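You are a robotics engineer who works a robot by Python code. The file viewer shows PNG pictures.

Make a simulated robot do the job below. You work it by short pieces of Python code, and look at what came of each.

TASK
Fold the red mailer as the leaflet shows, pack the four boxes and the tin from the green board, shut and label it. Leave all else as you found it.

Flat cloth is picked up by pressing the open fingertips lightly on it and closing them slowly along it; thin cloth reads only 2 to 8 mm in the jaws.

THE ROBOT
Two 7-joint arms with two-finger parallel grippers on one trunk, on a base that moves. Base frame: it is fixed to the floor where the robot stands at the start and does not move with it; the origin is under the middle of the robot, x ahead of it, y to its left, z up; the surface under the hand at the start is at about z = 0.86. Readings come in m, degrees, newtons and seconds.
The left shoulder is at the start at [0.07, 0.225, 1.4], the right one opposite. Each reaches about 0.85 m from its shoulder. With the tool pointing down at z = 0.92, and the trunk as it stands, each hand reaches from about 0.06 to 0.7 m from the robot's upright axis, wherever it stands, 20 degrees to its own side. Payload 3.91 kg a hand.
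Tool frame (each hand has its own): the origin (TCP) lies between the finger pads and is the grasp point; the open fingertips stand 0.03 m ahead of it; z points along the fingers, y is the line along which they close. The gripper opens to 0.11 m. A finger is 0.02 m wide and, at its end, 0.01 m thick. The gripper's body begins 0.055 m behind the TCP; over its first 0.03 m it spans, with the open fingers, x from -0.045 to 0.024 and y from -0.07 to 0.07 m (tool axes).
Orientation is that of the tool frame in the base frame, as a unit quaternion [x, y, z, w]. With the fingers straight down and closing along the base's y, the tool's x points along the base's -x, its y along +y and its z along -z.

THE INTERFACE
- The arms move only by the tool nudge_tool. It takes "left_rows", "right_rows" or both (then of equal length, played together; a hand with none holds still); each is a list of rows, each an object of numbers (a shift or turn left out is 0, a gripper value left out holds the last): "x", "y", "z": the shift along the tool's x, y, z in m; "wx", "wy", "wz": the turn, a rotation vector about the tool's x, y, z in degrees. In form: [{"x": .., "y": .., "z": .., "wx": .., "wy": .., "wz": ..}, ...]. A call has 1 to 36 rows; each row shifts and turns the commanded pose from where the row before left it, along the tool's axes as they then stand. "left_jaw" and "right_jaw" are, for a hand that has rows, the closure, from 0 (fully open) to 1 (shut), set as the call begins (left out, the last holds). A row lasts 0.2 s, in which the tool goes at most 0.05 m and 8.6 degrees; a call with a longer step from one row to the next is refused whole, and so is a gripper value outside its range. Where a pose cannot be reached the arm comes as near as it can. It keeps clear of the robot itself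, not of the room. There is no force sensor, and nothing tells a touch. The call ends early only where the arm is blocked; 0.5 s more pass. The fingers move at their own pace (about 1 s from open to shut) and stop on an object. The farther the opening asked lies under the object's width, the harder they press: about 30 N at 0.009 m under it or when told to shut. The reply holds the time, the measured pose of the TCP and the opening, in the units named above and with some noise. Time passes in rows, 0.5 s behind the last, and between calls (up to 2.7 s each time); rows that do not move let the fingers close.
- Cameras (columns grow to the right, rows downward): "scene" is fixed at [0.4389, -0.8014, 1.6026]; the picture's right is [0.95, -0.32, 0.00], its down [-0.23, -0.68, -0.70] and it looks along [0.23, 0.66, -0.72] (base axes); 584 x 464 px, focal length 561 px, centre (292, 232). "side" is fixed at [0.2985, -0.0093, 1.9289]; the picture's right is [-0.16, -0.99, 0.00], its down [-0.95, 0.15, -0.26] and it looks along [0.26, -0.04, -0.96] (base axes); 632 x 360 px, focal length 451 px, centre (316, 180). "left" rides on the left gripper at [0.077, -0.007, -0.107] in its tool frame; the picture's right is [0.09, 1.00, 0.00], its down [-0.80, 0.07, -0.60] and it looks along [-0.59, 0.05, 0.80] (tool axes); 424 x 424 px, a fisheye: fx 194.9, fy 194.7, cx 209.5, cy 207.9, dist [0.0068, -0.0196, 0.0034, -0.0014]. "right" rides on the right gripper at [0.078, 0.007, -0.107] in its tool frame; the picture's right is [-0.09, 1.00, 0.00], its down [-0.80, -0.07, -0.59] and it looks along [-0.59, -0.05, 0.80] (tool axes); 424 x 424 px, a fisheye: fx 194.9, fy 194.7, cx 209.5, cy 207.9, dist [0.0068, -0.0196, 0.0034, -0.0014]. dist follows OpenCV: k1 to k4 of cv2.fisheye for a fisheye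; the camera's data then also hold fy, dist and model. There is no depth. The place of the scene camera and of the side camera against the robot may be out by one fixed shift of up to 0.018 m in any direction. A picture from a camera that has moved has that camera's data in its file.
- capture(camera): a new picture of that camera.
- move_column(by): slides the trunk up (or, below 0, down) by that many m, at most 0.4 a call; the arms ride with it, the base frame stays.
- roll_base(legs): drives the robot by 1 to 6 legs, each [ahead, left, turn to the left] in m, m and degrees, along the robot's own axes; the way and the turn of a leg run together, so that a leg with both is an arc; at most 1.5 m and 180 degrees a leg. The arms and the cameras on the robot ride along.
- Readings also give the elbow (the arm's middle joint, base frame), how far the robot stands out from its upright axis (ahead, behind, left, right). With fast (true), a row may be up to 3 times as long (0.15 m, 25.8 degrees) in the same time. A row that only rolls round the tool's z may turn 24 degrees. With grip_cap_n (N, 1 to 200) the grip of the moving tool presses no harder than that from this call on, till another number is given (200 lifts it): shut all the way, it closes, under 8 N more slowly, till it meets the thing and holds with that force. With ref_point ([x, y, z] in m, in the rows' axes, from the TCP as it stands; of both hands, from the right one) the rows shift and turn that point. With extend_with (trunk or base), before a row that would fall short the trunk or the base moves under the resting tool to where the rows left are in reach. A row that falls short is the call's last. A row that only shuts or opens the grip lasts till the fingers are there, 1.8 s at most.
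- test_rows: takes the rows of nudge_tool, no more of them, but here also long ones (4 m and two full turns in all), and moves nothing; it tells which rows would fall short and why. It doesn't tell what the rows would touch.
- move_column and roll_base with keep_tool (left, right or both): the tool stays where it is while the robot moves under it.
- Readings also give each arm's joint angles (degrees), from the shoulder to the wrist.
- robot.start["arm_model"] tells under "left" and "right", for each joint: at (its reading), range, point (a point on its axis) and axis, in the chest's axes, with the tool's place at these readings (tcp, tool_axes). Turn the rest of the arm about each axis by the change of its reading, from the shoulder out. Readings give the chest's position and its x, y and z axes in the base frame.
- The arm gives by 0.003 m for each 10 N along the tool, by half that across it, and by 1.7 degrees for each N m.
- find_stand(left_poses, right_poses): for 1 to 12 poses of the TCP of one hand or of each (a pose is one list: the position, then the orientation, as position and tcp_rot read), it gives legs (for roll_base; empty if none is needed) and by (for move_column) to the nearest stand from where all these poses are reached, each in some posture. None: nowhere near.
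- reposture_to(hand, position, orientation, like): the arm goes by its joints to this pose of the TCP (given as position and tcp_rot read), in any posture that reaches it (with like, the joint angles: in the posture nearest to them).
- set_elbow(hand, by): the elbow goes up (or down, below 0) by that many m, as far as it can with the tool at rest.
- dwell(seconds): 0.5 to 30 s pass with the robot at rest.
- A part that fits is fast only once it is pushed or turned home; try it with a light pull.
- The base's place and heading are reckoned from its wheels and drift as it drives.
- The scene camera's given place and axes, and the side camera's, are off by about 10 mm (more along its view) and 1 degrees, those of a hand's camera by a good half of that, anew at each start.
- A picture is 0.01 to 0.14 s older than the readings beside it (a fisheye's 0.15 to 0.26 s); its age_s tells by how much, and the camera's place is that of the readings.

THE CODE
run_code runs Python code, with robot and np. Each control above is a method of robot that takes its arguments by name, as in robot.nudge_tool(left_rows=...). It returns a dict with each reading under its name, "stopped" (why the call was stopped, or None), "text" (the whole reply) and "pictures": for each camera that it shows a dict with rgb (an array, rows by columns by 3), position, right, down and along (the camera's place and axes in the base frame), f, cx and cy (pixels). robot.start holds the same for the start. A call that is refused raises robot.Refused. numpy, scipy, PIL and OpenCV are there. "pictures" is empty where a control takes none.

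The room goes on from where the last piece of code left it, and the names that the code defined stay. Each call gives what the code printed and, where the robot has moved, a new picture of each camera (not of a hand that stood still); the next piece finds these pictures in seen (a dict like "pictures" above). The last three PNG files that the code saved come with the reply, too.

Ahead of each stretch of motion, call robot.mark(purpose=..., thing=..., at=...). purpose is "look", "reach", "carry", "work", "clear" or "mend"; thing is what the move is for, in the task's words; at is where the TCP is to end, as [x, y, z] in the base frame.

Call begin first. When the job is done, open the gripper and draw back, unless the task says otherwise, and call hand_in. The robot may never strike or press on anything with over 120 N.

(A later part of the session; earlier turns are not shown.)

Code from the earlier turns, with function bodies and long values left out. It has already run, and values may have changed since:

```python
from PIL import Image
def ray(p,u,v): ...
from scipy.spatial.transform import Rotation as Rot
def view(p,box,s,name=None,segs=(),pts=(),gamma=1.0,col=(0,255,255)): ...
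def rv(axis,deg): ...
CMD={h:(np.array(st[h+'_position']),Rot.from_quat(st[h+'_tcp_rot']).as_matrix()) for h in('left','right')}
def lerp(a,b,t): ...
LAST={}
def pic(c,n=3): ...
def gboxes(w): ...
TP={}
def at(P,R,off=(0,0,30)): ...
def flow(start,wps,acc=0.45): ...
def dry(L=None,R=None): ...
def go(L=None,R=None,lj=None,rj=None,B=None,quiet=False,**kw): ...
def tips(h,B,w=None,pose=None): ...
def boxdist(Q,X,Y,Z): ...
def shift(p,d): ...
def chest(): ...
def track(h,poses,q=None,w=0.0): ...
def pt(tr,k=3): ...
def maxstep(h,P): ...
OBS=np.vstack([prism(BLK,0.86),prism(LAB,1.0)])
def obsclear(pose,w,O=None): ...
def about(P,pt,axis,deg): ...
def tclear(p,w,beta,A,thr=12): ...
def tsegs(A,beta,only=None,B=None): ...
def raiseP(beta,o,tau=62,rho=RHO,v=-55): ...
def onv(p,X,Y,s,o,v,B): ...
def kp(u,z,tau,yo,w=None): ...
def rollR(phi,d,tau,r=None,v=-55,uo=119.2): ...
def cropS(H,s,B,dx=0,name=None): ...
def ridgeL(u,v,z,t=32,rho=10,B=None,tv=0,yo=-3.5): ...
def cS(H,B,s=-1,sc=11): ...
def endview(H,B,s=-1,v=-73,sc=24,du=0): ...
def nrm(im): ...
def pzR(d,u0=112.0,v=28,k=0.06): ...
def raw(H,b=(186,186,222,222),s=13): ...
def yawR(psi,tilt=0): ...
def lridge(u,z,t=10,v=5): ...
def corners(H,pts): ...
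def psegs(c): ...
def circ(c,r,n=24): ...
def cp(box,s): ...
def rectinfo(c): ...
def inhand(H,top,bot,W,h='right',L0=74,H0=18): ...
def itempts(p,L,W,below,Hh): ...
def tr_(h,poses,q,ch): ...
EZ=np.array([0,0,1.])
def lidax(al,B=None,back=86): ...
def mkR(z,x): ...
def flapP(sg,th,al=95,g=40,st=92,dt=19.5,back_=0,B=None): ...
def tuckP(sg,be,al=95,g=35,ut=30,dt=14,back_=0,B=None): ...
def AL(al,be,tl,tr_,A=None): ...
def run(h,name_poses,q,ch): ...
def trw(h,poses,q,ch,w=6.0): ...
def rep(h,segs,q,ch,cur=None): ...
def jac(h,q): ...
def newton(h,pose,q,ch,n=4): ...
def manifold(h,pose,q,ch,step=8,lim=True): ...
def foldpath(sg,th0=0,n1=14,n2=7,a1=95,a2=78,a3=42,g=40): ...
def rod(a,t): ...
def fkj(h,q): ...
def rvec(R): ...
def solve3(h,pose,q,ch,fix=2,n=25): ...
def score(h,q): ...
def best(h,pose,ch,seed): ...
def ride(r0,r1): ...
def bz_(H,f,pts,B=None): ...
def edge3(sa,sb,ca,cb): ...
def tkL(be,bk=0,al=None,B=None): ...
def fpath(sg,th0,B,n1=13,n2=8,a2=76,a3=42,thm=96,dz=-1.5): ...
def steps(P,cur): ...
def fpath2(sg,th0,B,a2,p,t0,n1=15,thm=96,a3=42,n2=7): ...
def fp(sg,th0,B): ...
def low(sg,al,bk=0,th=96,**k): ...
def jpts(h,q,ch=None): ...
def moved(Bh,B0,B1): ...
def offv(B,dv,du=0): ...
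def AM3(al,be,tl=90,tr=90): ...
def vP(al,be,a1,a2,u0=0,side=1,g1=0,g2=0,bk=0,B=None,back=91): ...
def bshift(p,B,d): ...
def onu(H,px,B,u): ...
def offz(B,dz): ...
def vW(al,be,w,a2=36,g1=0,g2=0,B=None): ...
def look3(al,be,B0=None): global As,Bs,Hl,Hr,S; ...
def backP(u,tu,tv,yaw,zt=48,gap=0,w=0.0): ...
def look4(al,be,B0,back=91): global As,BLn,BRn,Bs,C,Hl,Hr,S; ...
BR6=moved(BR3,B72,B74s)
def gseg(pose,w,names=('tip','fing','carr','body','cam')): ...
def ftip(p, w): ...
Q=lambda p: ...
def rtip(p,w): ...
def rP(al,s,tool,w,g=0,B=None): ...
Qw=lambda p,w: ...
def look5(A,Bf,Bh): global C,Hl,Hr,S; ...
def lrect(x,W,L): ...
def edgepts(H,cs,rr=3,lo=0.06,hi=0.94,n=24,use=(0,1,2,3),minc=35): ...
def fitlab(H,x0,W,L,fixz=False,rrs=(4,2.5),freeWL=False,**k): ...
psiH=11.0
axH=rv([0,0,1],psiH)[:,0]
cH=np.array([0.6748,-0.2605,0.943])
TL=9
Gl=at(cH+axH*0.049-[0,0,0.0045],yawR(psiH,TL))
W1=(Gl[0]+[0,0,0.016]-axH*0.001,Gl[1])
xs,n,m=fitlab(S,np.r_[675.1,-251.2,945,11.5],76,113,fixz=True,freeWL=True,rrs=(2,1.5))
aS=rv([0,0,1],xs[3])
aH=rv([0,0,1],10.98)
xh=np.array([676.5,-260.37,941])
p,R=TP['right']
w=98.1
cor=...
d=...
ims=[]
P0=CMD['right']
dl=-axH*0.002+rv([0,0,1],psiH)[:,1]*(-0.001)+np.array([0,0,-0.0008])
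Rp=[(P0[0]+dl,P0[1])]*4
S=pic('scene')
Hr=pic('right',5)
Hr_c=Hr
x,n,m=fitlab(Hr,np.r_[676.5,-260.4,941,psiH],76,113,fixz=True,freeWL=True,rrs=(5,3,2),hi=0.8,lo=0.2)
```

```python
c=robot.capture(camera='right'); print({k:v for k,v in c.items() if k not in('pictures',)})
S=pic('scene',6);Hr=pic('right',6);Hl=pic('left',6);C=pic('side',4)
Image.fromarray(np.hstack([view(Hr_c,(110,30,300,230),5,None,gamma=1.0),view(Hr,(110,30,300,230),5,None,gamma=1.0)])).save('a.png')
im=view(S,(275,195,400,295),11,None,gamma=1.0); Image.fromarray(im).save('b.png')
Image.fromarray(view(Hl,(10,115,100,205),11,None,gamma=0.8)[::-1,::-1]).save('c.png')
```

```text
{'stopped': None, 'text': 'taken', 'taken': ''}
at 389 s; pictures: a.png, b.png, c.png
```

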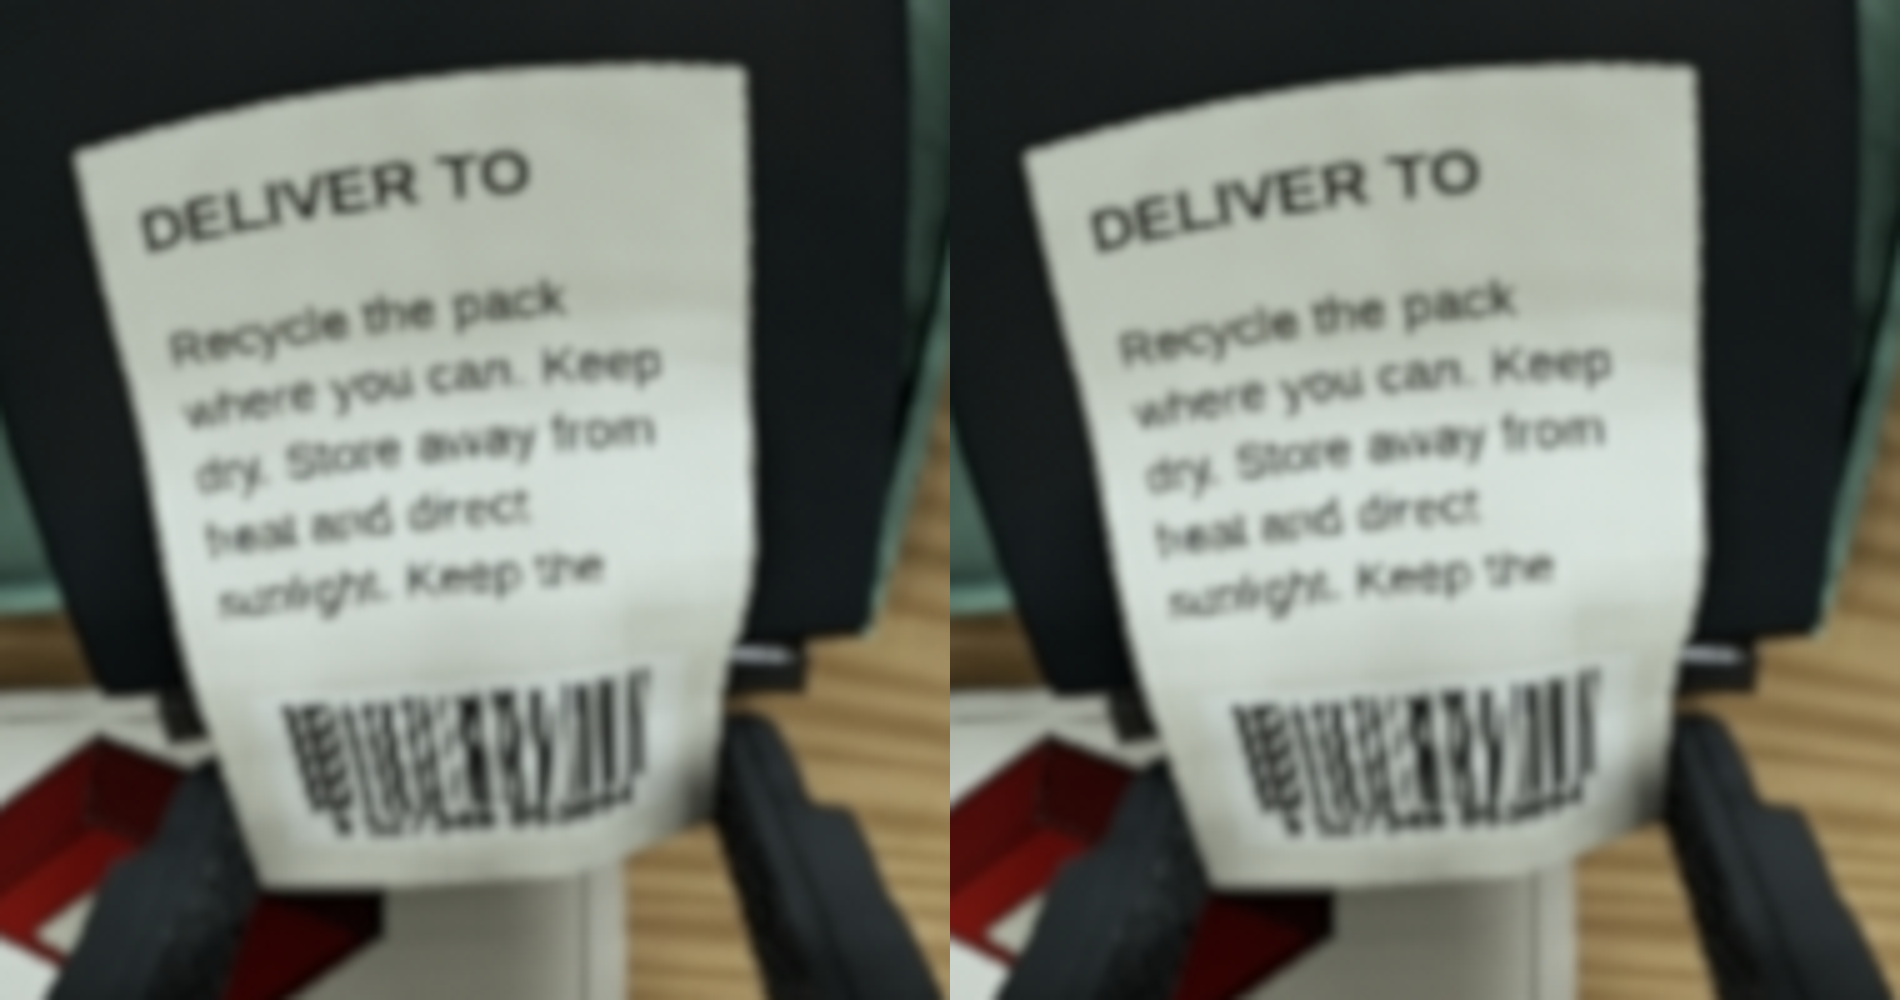

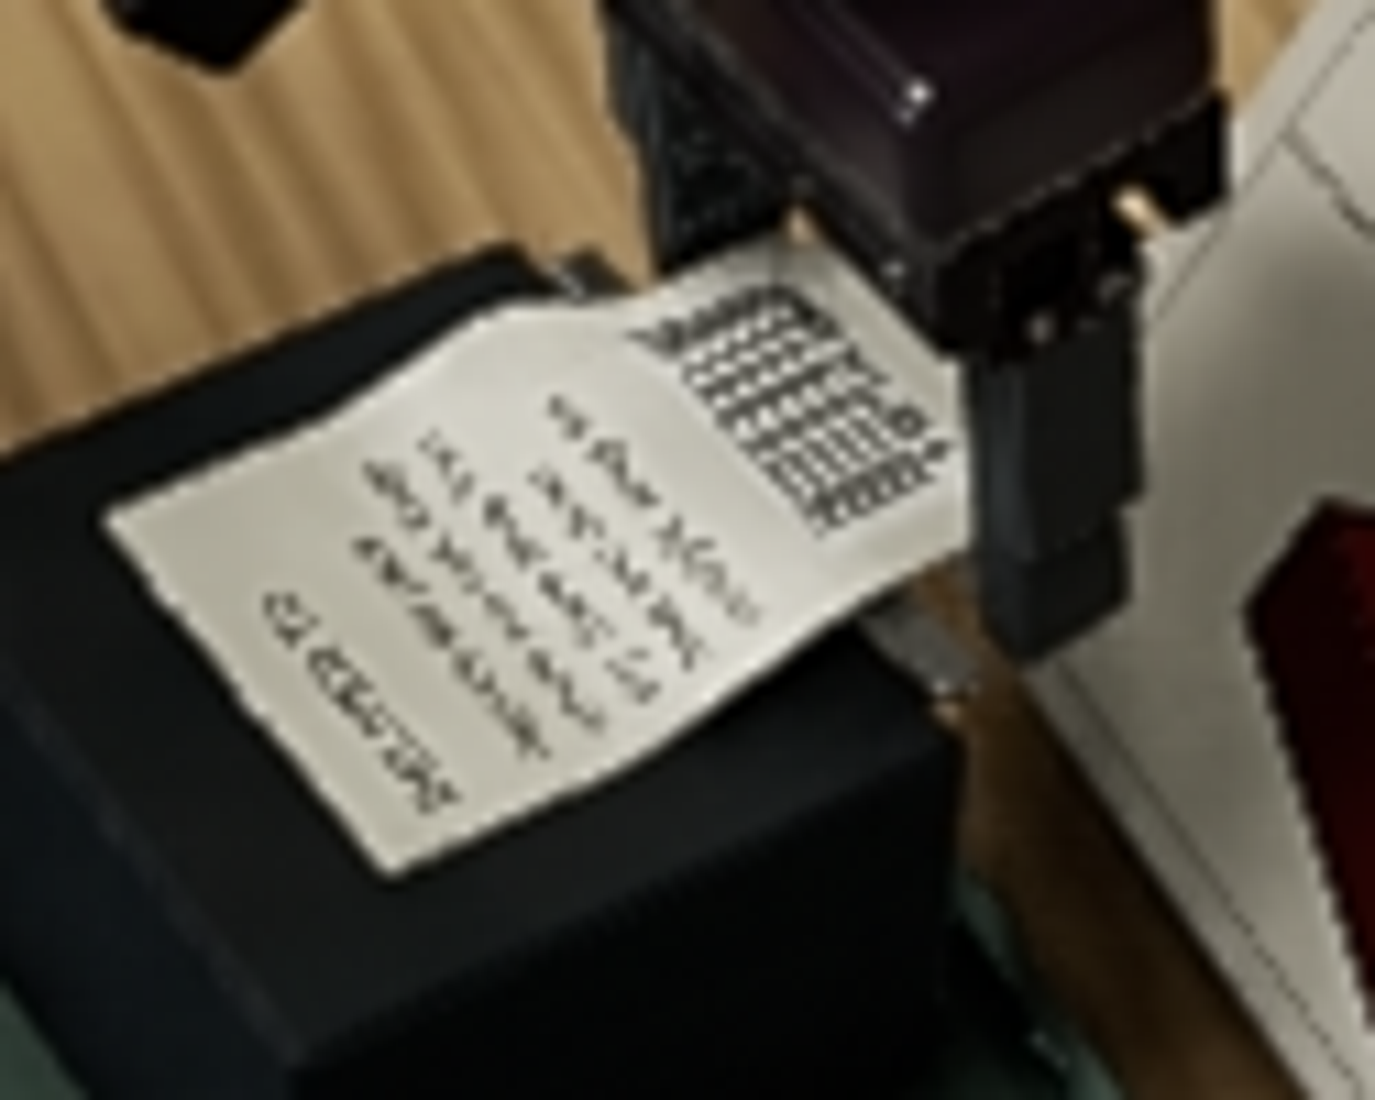

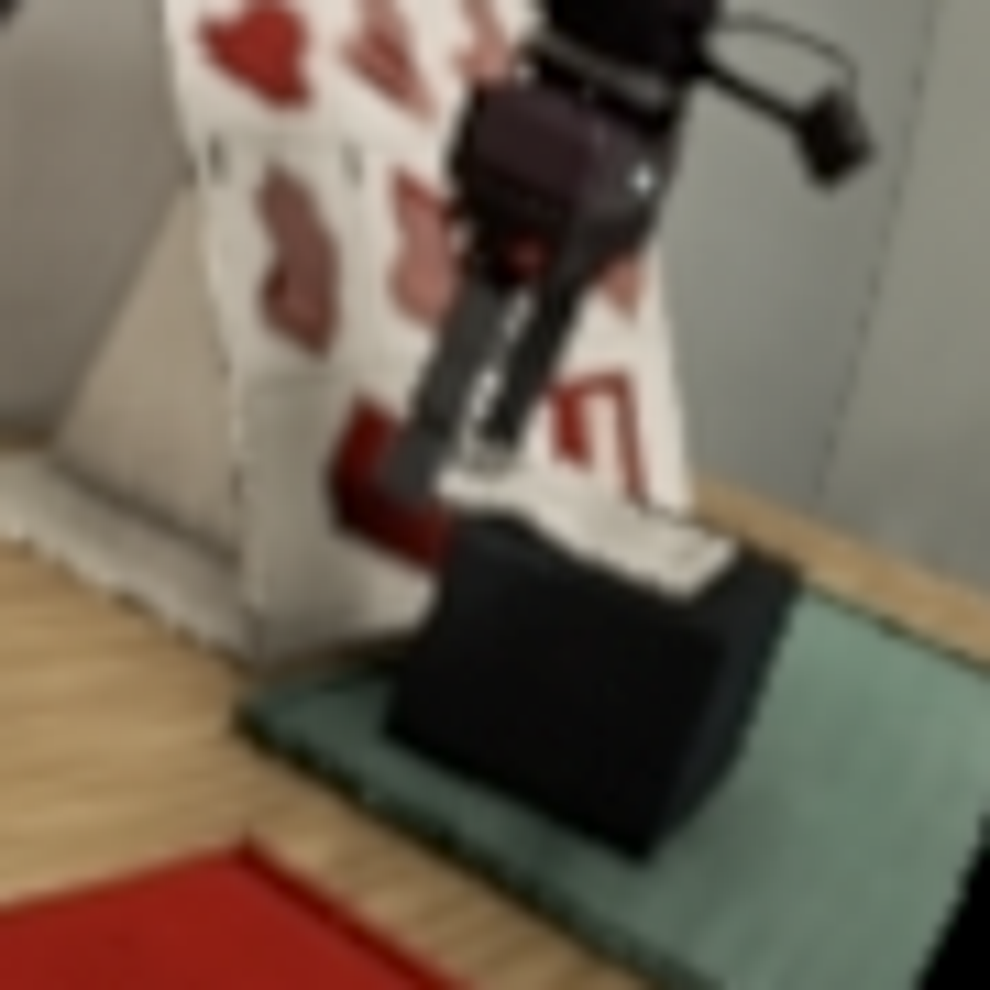

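```python
latH=rv([0,0,1],psiH)[:,1]; cH=np.array([0.6755,-0.2610,0.941])
P0=CMD['right']; piv=cH-axH*0.045
Rp=[about(P0,piv,-latH,a) for a in(0.8,2.5,5,8,11,13.5,15)]
print([np.round((p[0]+p[1][:,2]*0.03-cH)@np.stack([axH,latH,EZ],1)*1000,1).tolist() for p in Rp])
d=dry(R=Rp); print(d)
def lookL(box=(275,175,400,295)):
    global S,Hr,Hl,C
    S=pic('scene',4);Hr=pic('right',4);Hl=pic('left',4);C=pic('side',2)
    view(Hr,(90,0,340,260),4.5,'a.png',gamma=0.9)
    view(S,box,10,'b.png',gamma=0.8)
    Image.fromarray(view(Hl,(10,115,100,205),11,None,gamma=0.8)[::-1,::-1]).save('c.png')
if d.startswith('every'):
    robot.mark(purpose='work',thing='label',at=[float(x) for x in Rp[-1][0]])
    r=go(R=Rp); lookL()
```

```text
[[46.4, -0.4, -2.0], [46.5, -0.4, 0.7], [46.3, -0.4, 4.7], [46.0, -0.4, 9.5], [45.4, -0.4, 14.2], [44.7, -0.4, 18.1], [44.1, -0.4, 20.5]]
every row is in reach
left pos [0.4933 0.3703 1.0925]  err [-2.9  2.1 -0.3] rot [-0.  0.  0.] w 0.1099 q [6.8, 104.8, -41.2, 126.5, -8.5, -11.2, 95.8]
right pos [ 0.7055 -0.2546  0.99  ]  err [-1.4  0.7  1.2] rot [ 0.  -0.1 -0.2] w 0.07 q [79.8, 38.6, -103.7, 61.2, -44.8, -2.9, 102.5]
t 390.7 chest [0.0399, 0.0388, 1.3861] base [0.0359, 0.0394, -0.7]
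at 391 s; pictures: scene, right, side, a.png, b.png, c.png
```

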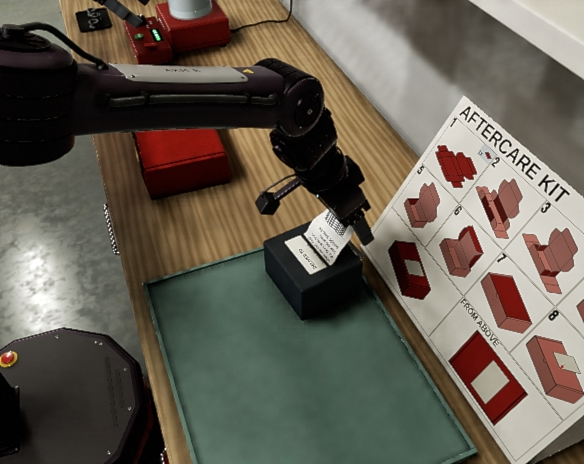

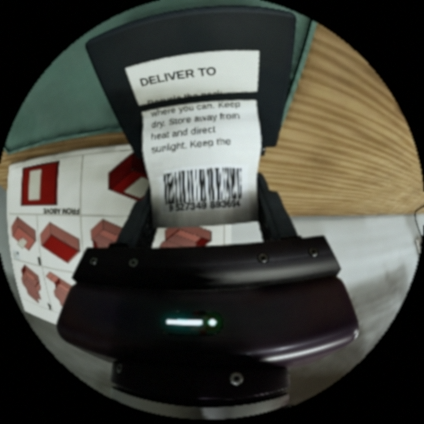

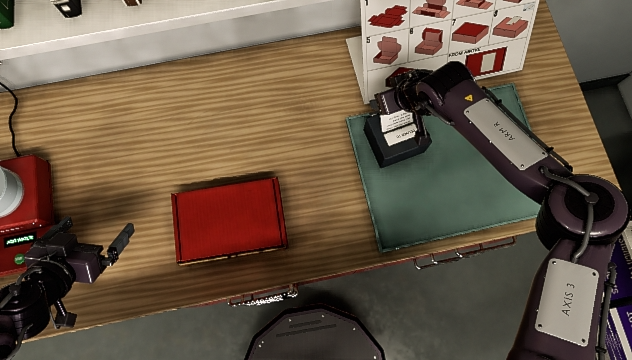

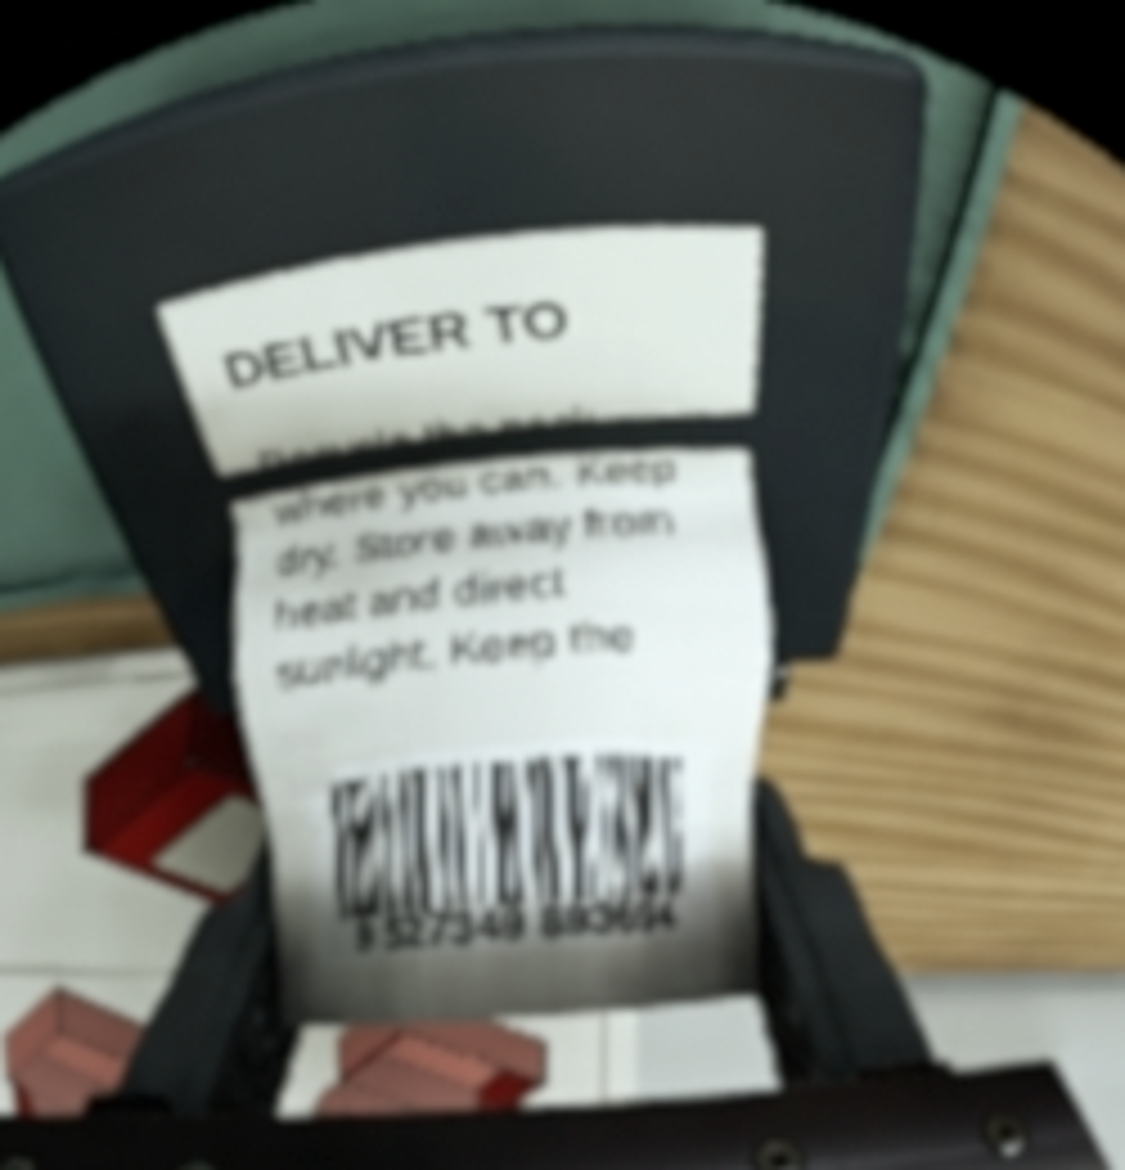

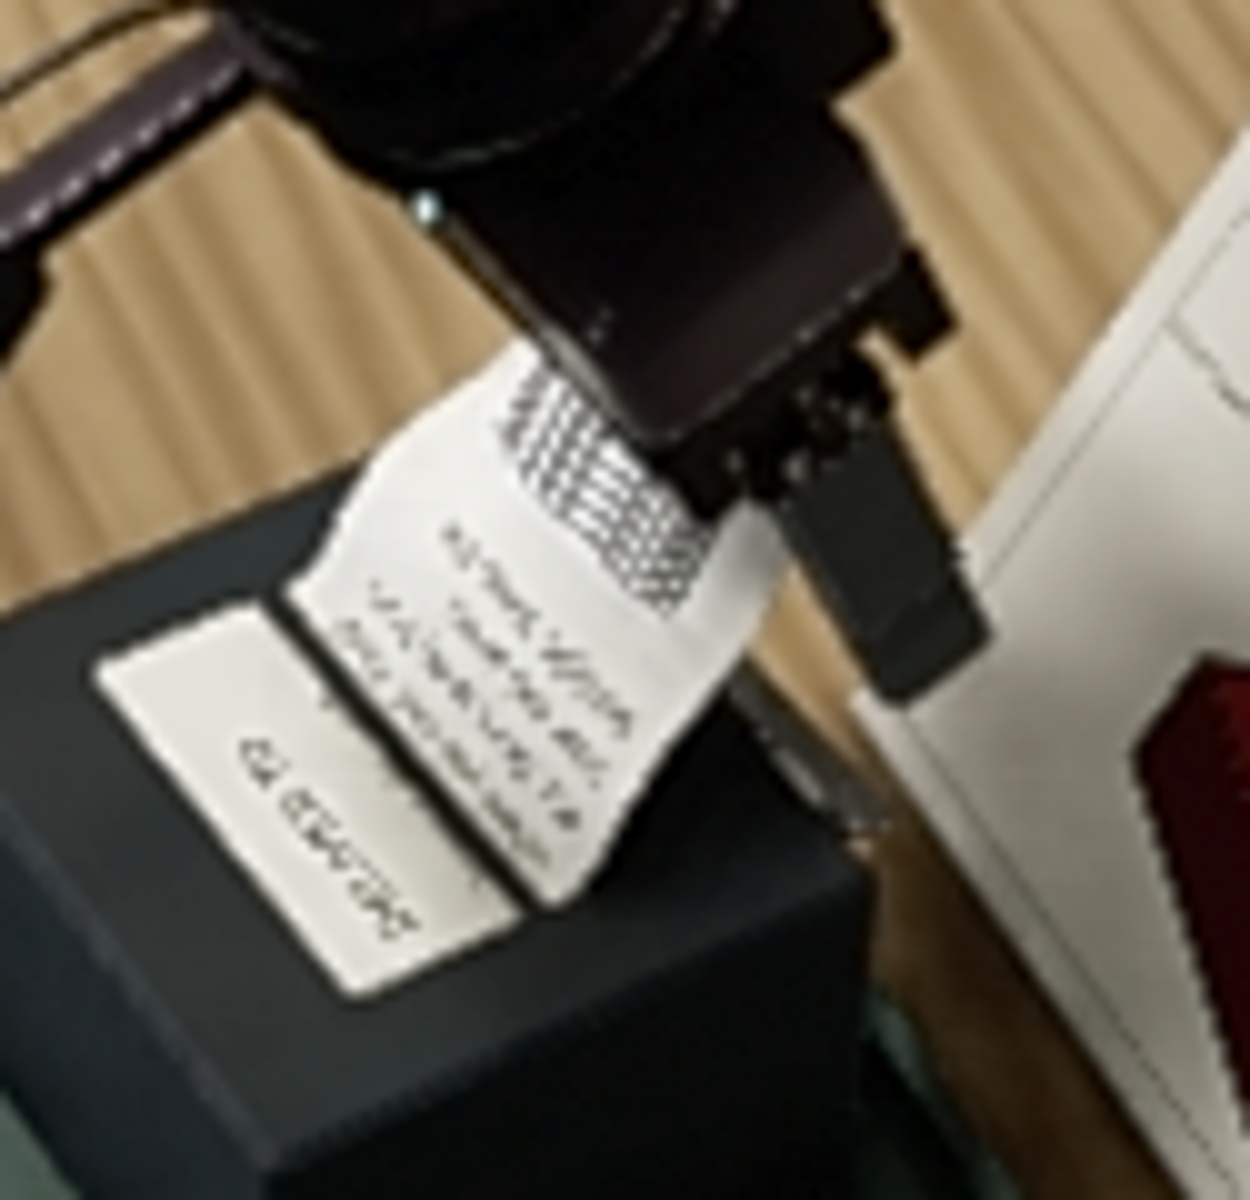

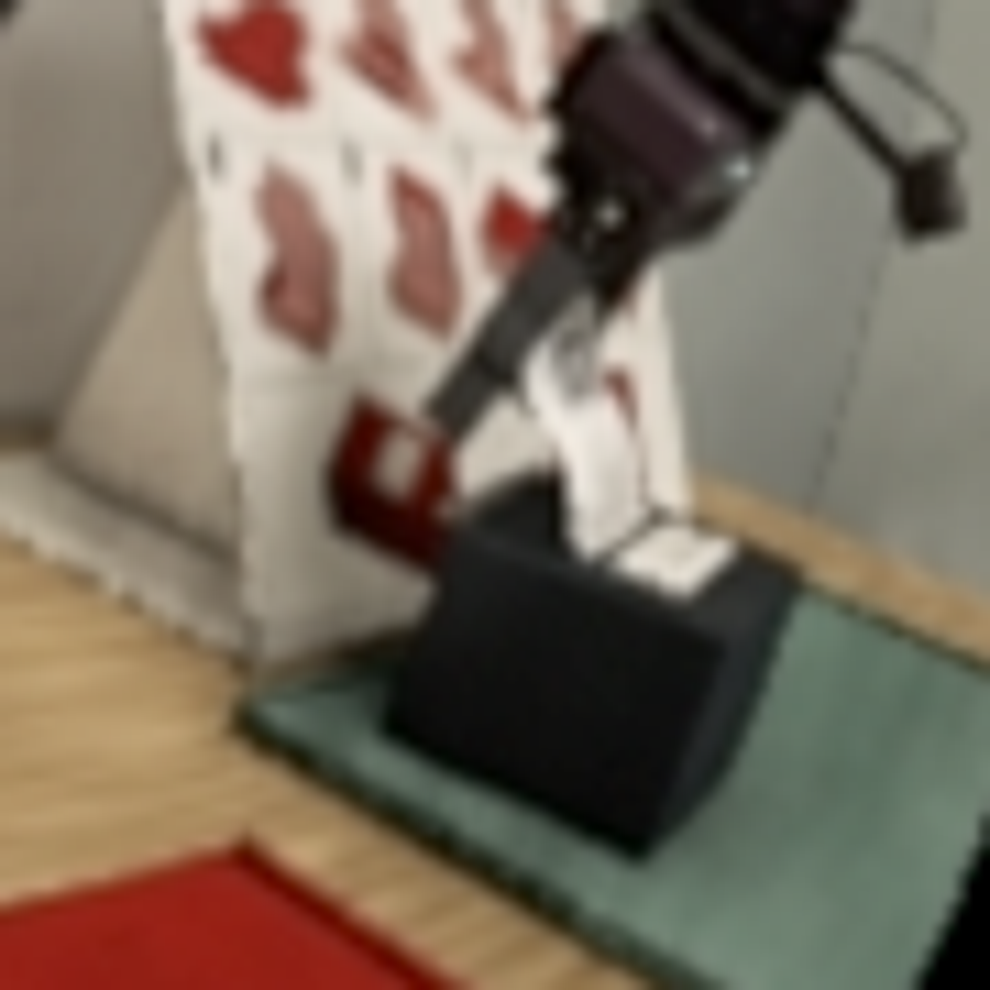

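```python
p,R=TP['right']; Fm=np.stack([axH,latH,EZ],1)
def tray(H,px,pose=None):
    p,R=pose or TP['right']; return (np.array(H['position'])-p)@R*1000, ray(H,*px)@R
A_=lambda x,y:(x/4.5+90-0.39,y/4.5-0.39)
for nm,px,sg in(('R end',(283,1022),-1),('L end',(757,997),1),('R',(268,850),-1),('L',(758,790),1),('R',(240,690),-1),('L',(773,640),1),('R',(232,500),-1),('L',(750,449),1),('R',(222,478),-1),('L',(756,412),1),('R near',(156,305),-1),('L near',(765,228),1)):
    o,d=tray(Hr,A_(*px)); out=[]
    for y in(35,38):
        q=o+d*(sg*y-o[1])/d[1]; out.append((np.round(q,1).tolist(),np.round((p+R@q/1000-cH)@Fm*1000,1).tolist()))
    print(nm,out)
view(Hr,(110,130,300,270),7,'a.png',gseg(TP['right'],0.070,('tip','fing')),gamma=0.55)
view(Hr,(110,130,300,270),7,'b.png',gamma=0.5)
view(C,(360,80,440,170),12,'c.png',gamma=0.8)
```

```text
R end [([-0.3, -35.0, -15.3], [24.6, -34.4, 63.1]), ([-5.6, -38.0, -9.3], [31.9, -37.4, 59.8])]
L end [([-9.9, 35.0, -5.4], [37.6, 35.5, 58.0]), ([-20.6, 38.0, 6.7], [52.3, 38.5, 51.4])]
R [([20.6, -35.0, -1.8], [11.0, -34.4, 42.3]), ([16.7, -38.0, 5.1], [17.4, -37.4, 37.5])]
L [([21.7, 35.0, 2.7], [12.1, 35.6, 37.7]), ([14.7, 38.0, 15.7], [23.7, 38.6, 28.7])]
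R [([43.3, -35.0, 3.5], [-7.6, -34.3, 28.2]), ([40.9, -38.0, 10.8], [-2.4, -37.3, 22.5])]
L [([45.9, 35.0, -3.2], [-12.4, 35.7, 33.3]), ([41.8, 38.0, 9.1], [-3.7, 38.7, 23.7])]
R [([68.2, -35.0, 16.1], [-25.1, -34.3, 6.5]), ([67.4, -38.0, 24.3], [-21.1, -37.3, -0.6])]
L [([68.5, 35.0, 9.2], [-28.0, 35.8, 12.7]), ([67.1, 38.0, 23.0], [-21.1, 38.7, 0.6])]
R [([71.9, -35.0, 13.9], [-29.4, -34.2, 7.0]), ([71.3, -38.0, 21.8], [-25.7, -37.2, -0.0])]
L [([73.7, 35.0, 5.1], [-34.4, 35.8, 14.4]), ([73.0, 38.0, 18.4], [-28.3, 38.8, 2.5])]
R near [([97.2, -35.0, 1.3], [-57.6, -34.2, 8.1]), ([98.4, -38.0, 8.5], [-55.8, -37.2, 1.1])]
L near [([96.4, 35.0, -4.6], [-59.1, 35.9, 13.9]), ([98.4, 38.0, 7.6], [-55.9, 38.8, 2.0])]
at 391 s; pictures: a.png, b.png, c.png
```

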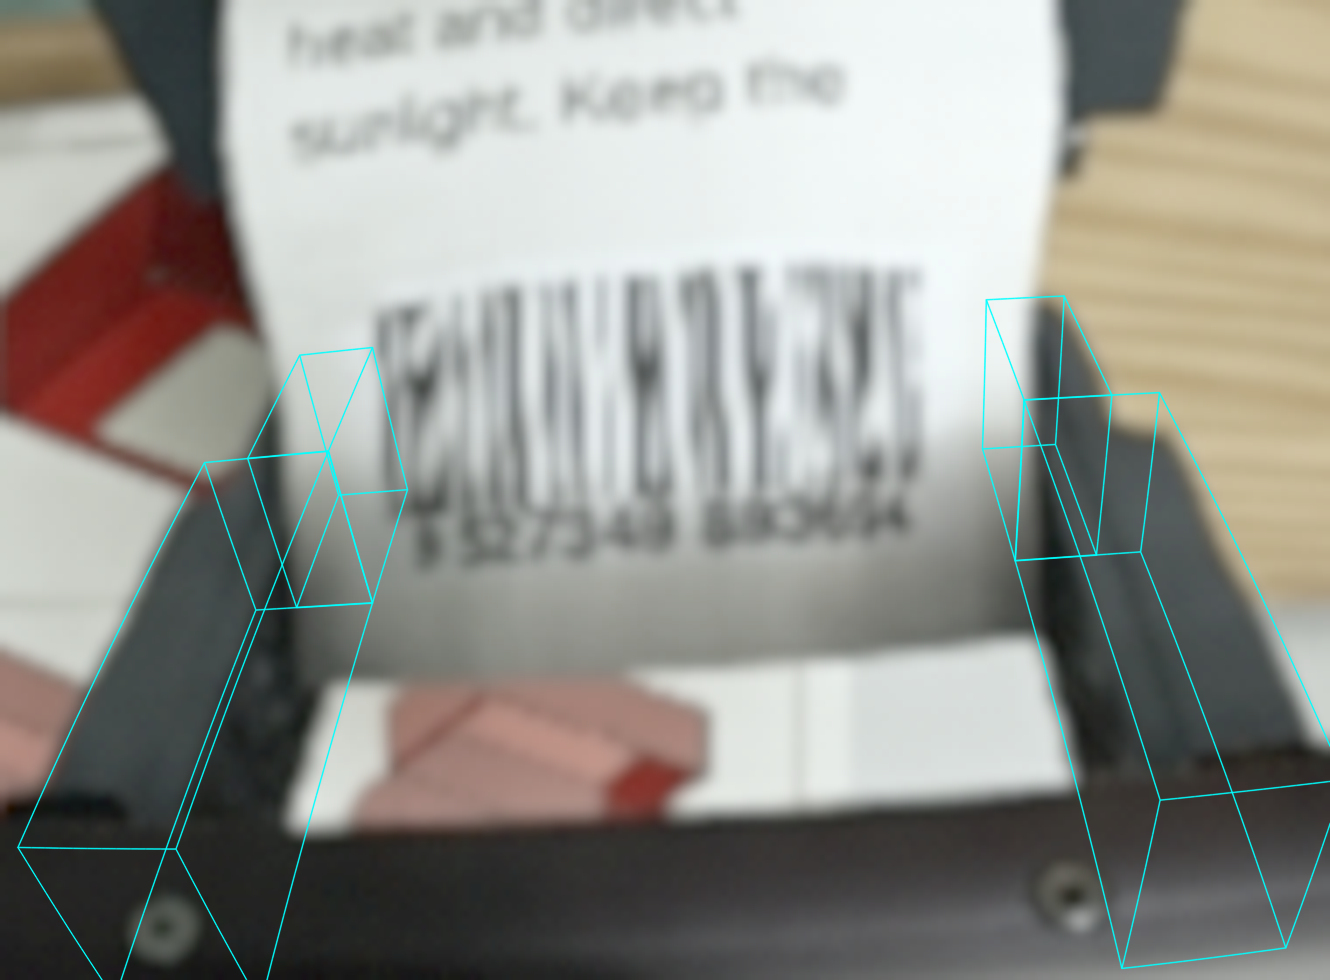

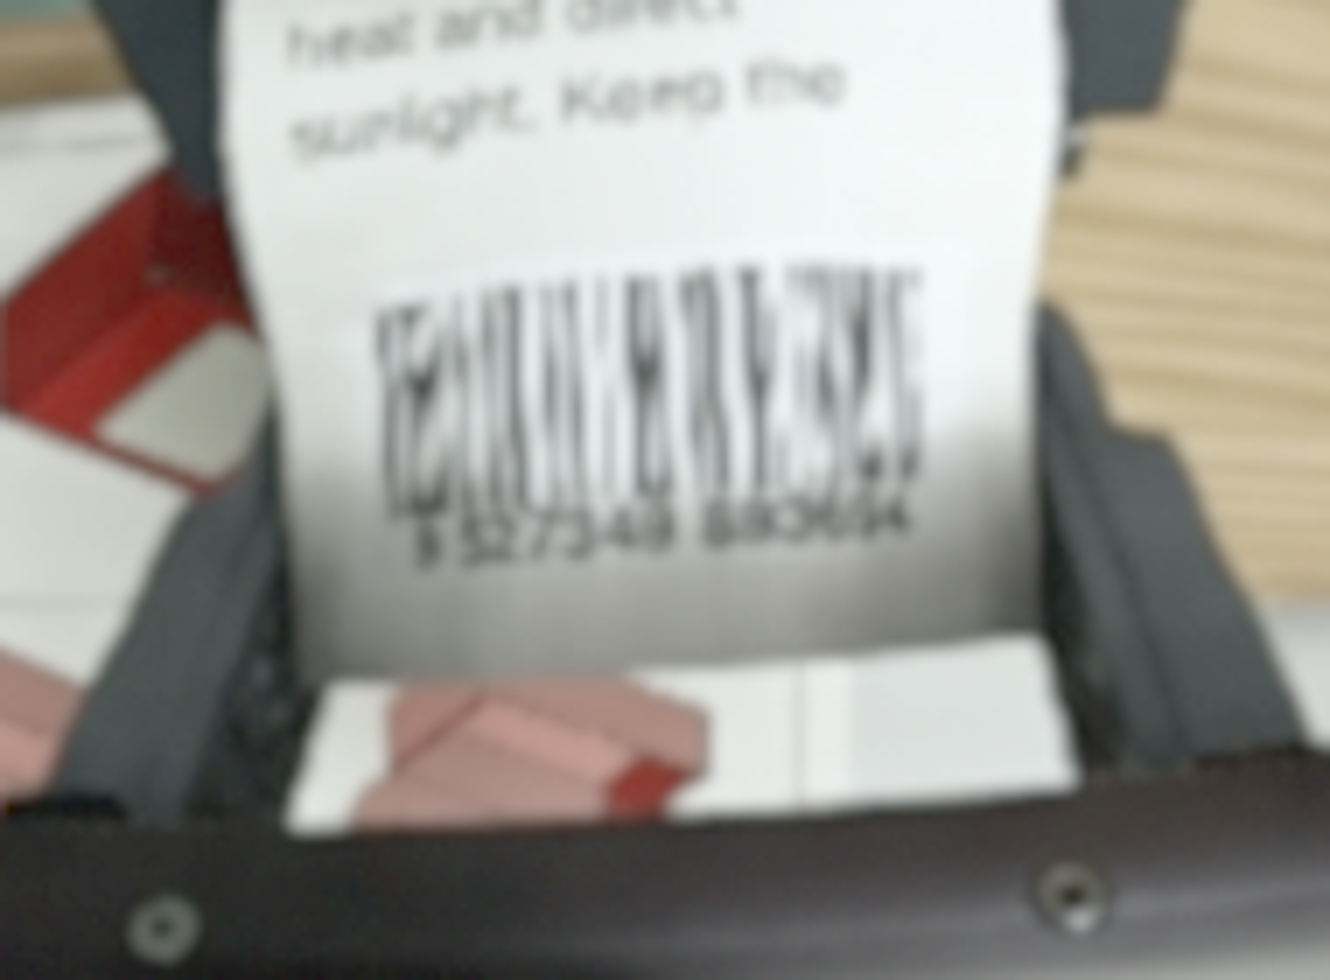

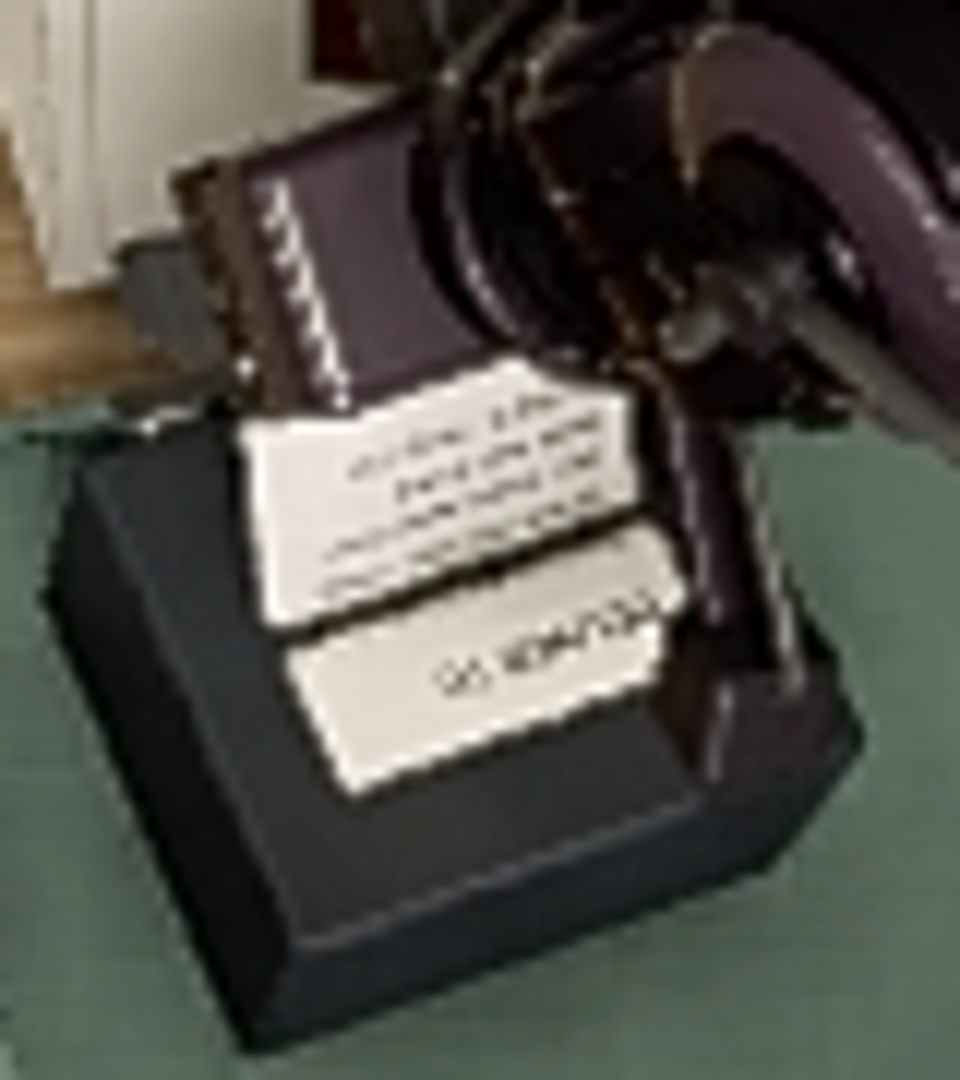

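```python
def W_(a,l,z): return cH+Fm@np.array([a,l,z],float)/1000
def Lc(p): return (p-cH)@Fm*1000
def sheet(th,s0=10,s1=77,l0=-38,l1=38,st=2.5):
    t=np.radians(th); s,l=np.meshgrid(np.arange(s0,s1+.1,st),np.arange(l0,l1+.1,st)); s=s.ravel(); l=l.ravel()
    return cH+np.stack([-19+s*np.cos(t),l,s*np.sin(t)],1)@Fm.T/1000
def fdist(pose,w,sg,pts):
    Q=(pts-pose[0])@pose[1]*1000
    return min(boxdist(Q,X,Y,Z).min() for n,X,Y,Z in gboxes(w) if n in('tip','fing','carr') and np.sign(sum(Y))==sg)
def support(pose,w,sg,shr=0):
    for th in np.arange(100,-1,-1.):
        if fdist(pose,w,sg,sheet(th,s1=77-shr,l0=-38+shr,l1=38-shr))<0.8: return th
    return -1
P0=CMD['right']; chord=Fm@np.array([np.cos(np.radians(50)),0,np.sin(np.radians(50))]); qr=np.array(LAST['r']['right_joint angles']); ch=chest()
def swing(sg,rho=42,fin=(-8,0,43),ftilt=4,fside=0):
    Pc=P0[0]+P0[1]@np.array([-5,sg*35,-10])/1000
    s=1 if np.sign((rv(chord,10)@P0[1][:,2])@latH)==-sg else -1
    A=[about(P0,Pc,chord,s*a) for a in np.linspace(0,rho,7)[1:]]
    R1=rv(-latH,ftilt)@yawR(psiH-sg*90,0); R1=rv(axH,-sg*fside)@R1; P1=at(W_(*fin),R1)
    ref=np.array([0,sg*35,18.]); a=A[-1]; r0=a[0]+a[1]@ref/1000; r1=P1[0]+P1[1]@ref/1000
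    ang=np.degrees(np.linalg.norm(Rot.from_matrix(R1@a[1].T).as_rotvec())); n=int(np.ceil(ang/7.5))
    for t in np.linspace(0,1,n+1)[1:]: A.append(at(r0+(r1-r0)*t,lerp(a,P1,t)[1],ref))
    return A
for sg in(1,-1):
    A=swing(sg); t=tr_('right',A,qr,ch); print('side',sg,len(A),maxstep('right',A))
    for p,(q,e,er) in zip(A,t):
        th=support(p,0.07,sg,8); tip=Lc(p[0]+p[1]@np.array([0,sg*35,30])/1000)
        print(' tip',np.round(tip).astype(int).tolist(),'sup',support(p,0.07,sg,3),th,support(p,0.07,sg,14),'other',round(fdist(p,0.07,-sg,sheet(max(th,45))),1),np.round(q).astype(int).tolist(),round(e,1),round(er,1))
    print(dry(R=A))
```

```text
side 1 16 (np.float64(0.004), np.float64(7.4))
 tip [44, 31, 21] sup 56.0 21.0 -1 other -1.5 [80, 38, -104, 62, -47, -10, 108] 0.0 0.0
 tip [43, 26, 21] sup 52.0 35.0 -1 other 0.3 [80, 36, -104, 64, -50, -17, 114] 0.0 0.0
 tip [42, 23, 22] sup 51.0 40.0 23.0 other 3.2 [80, 33, -105, 63, -55, -24, 121] 0.0 0.0
 tip [41, 19, 23] sup 50.0 42.0 30.0 other 7.8 [80, 30, -105, 62, -60, -29, 128] 0.0 0.0
 tip [39, 15, 24] sup 50.0 44.0 35.0 other 14.7 [80, 26, -104, 58, -65, -34, 134] 0.0 0.0
 tip [38, 12, 26] sup 50.0 45.0 38.0 other 23.2 [79, 20, -104, 52, -71, -38, 140] 0.0 0.0
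 tip [36, 11, 28] sup 53.0 48.0 41.0 other 23.7 [78, 21, -101, 50, -73, -35, 144] 0.0 0.0
 tip [35, 9, 30] sup 56.0 51.0 44.0 other 24.4 [78, 21, -98, 48, -74, -33, 148] 0.0 0.0
 tip [33, 8, 31] sup 54.0 51.0 46.0 other 27.6 [77, 21, -95, 46, -75, -30, 151] 0.0 0.0
 tip [32, 7, 33] sup 54.0 50.0 46.0 other 31.4 [77, 22, -92, 44, -76, -28, 154] 0.0 0.0
 tip [31, 5, 35] sup 53.0 49.0 45.0 other 34.8 [77, 22, -90, 42, -77, -25, 158] 0.0 0.0
 tip [30, 4, 37] sup 53.0 49.0 45.0 other 37.4 [76, 23, -87, 41, -78, -23, 161] 0.0 0.0
 tip [29, 3, 39] sup 53.0 49.0 45.0 other 39.6 [76, 24, -84, 40, -78, -21, 165] 0.0 0.0
 tip [28, 2, 41] sup 52.0 49.0 44.0 other 41.6 [75, 26, -80, 39, -79, -19, 168] 0.0 0.0
 tip [28, 1, 43] sup 52.0 48.0 44.0 other 43.6 [73, 27, -74, 39, -80, -19, 171] 0.0 0.0
 tip [27, 0, 45] sup 52.0 48.0 -1 other 44.9 [69, 27, -61, 38, -82, -26, 171] 0.0 0.0
every row is in reach
side -1 16 (np.float64(0.004), np.float64(7.4))
 tip [44, -31, 21] sup 51.0 -1 -1 other -1.4 [79, 40, -104, 58, -44, 6, 97] 0.0 0.0
 tip [43, -27, 21] sup 50.0 33.0 -1 other 0.5 [79, 40, -104, 55, -43, 14, 92] 0.0 0.0
 tip [42, -23, 22] sup 49.0 38.0 22.0 other 3.4 [79, 39, -105, 51, -43, 24, 87] 0.0 0.0
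 tip [41, -20, 23] sup 49.0 41.0 30.0 other 8.0 [79, 37, -107, 44, -44, 34, 81] 0.0 0.0
 tip [39, -16, 24] sup 49.0 43.0 34.0 other 14.8 [79, 32, -111, 34, -45, 47, 75] 0.0 0.0
 tip [38, -13, 26] sup 49.0 44.0 38.0 other 23.3 [78, 27, -121, 24, -38, 64, 77] 0.0 0.0
 tip [36, -11, 28] sup 53.0 48.0 41.0 other 23.7 [80, 27, -125, 27, -39, 62, 73] 0.0 0.0
 tip [35, -10, 30] sup 55.0 51.0 44.0 other 24.5 [82, 26, -128, 30, -39, 60, 68] 0.0 0.0
 tip [33, -8, 31] sup 55.0 51.0 46.0 other 27.7 [85, 26, -132, 33, -40, 58, 64] 0.0 0.0
 tip [32, -7, 33] sup 54.0 50.0 46.0 other 31.4 [87, 26, -135, 37, -40, 55, 60] 0.0 0.0
 tip [31, -6, 35] sup 53.0 49.0 45.0 other 34.8 [90, 25, -138, 40, -40, 52, 56] 0.0 0.0
 tip [30, -5, 37] sup 53.0 49.0 45.0 other 37.4 [92, 25, -140, 44, -40, 49, 52] 0.0 0.0
 tip [29, -3, 39] sup 53.0 49.0 45.0 other 39.6 [95, 24, -143, 48, -40, 45, 48] 0.0 0.0
 tip [28, -2, 41] sup 52.0 49.0 44.0 other 41.6 [97, 23, -145, 52, -40, 41, 45] 0.0 0.0
 tip [28, -1, 43] sup 52.0 48.0 44.0 other 43.6 [99, 23, -146, 55, -41, 36, 41] 0.0 0.0
 tip [27, 0, 45] sup 52.0 48.0 -1 other 44.9 [100, 23, -146, 58, -42, 31, 36] 0.0 0.0
every row is in reach
at 391 s; pictures: scene, side
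```

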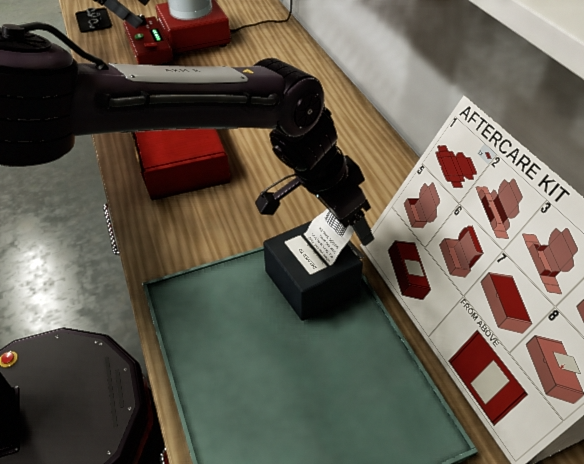

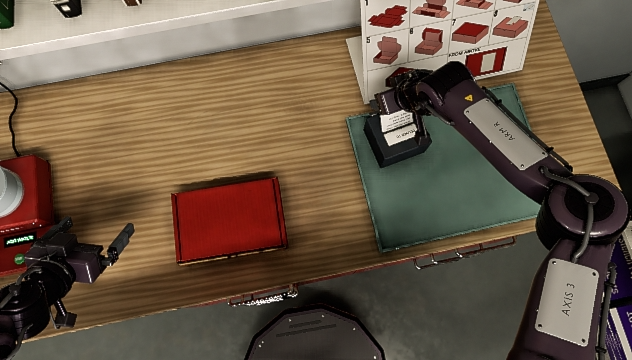

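```python
A=swing(1,rho=45,fin=(-12,0,36),ftilt=4)
OB2=OBS+np.array([0.0005,-0.009,-0.003])
for p in A: print(np.round(Lc(p[0]+p[1]@np.array([0,35,30])/1000)).astype(int).tolist(),support(p,0.07,1,3),support(p,0.07,1,14),round(fdist(p,0.07,-1,sheet(52)),1),obsclear(p,0.07,OB2))
d=dry(R=A); print(d,maxstep('right',A))
if d.startswith('every'):
    robot.mark(purpose='mend',thing='label',at=[float(x) for x in A[-1][0]])
    r=go(R=A[:8]); lookL()
```

```text
[44, 30, 21] 56.0 -1 -2.5 (15, 'tip')
[43, 26, 21] 52.0 -1 -1.2 (15, 'tip')
[42, 22, 22] 51.0 25.0 1.4 (15, 'tip')
[41, 18, 23] 50.0 32.0 5.2 (15, 'tip')
[39, 14, 25] 50.0 36.0 10.6 (16, 'tip')
[37, 11, 27] 50.0 39.0 19.2 (17, 'tip')
[35, 9, 28] 53.0 42.0 22.9 (19, 'tip')
[33, 8, 29] 56.0 45.0 26.2 (20, 'tip')
[32, 7, 30] 56.0 47.0 29.1 (22, 'tip')
[30, 6, 31] 55.0 47.0 31.9 (24, 'tip')
[29, 5, 32] 56.0 48.0 34.4 (26, 'tip')
[27, 4, 33] 55.0 48.0 36.7 (29, 'tip')
[26, 3, 34] 55.0 49.0 38.7 (31, 'tip')
[25, 2, 36] 56.0 49.0 40.3 (32, 'tip')
[24, 1, 37] 56.0 49.0 41.6 (31, 'tip')
[23, 0, 38] 56.0 49.0 42.7 (31, 'tip')
every row is in reach (np.float64(0.005), np.float64(7.5))
left pos [0.4933 0.3706 1.0924]  err [-2.9  2.4 -0.4] rot [-0.1  0.   0. ] w 0.1099 q [6.8, 104.9, -41.2, 126.5, -8.4, -11.2, 95.8]
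right pos [ 0.6811 -0.2565  1.0068]  err [0.8 1.6 1. ] rot [-0.1 -0.3  0.1] w 0.07 q [76.7, 19.8, -95.0, 47.1, -76.2, -37.0, 148.6]
t 393.4 chest [0.0412, 0.0398, 1.3868] base [0.0359, 0.0394, -0.7]
at 393 s; pictures: scene, right, side, a.png, b.png, c.png
```

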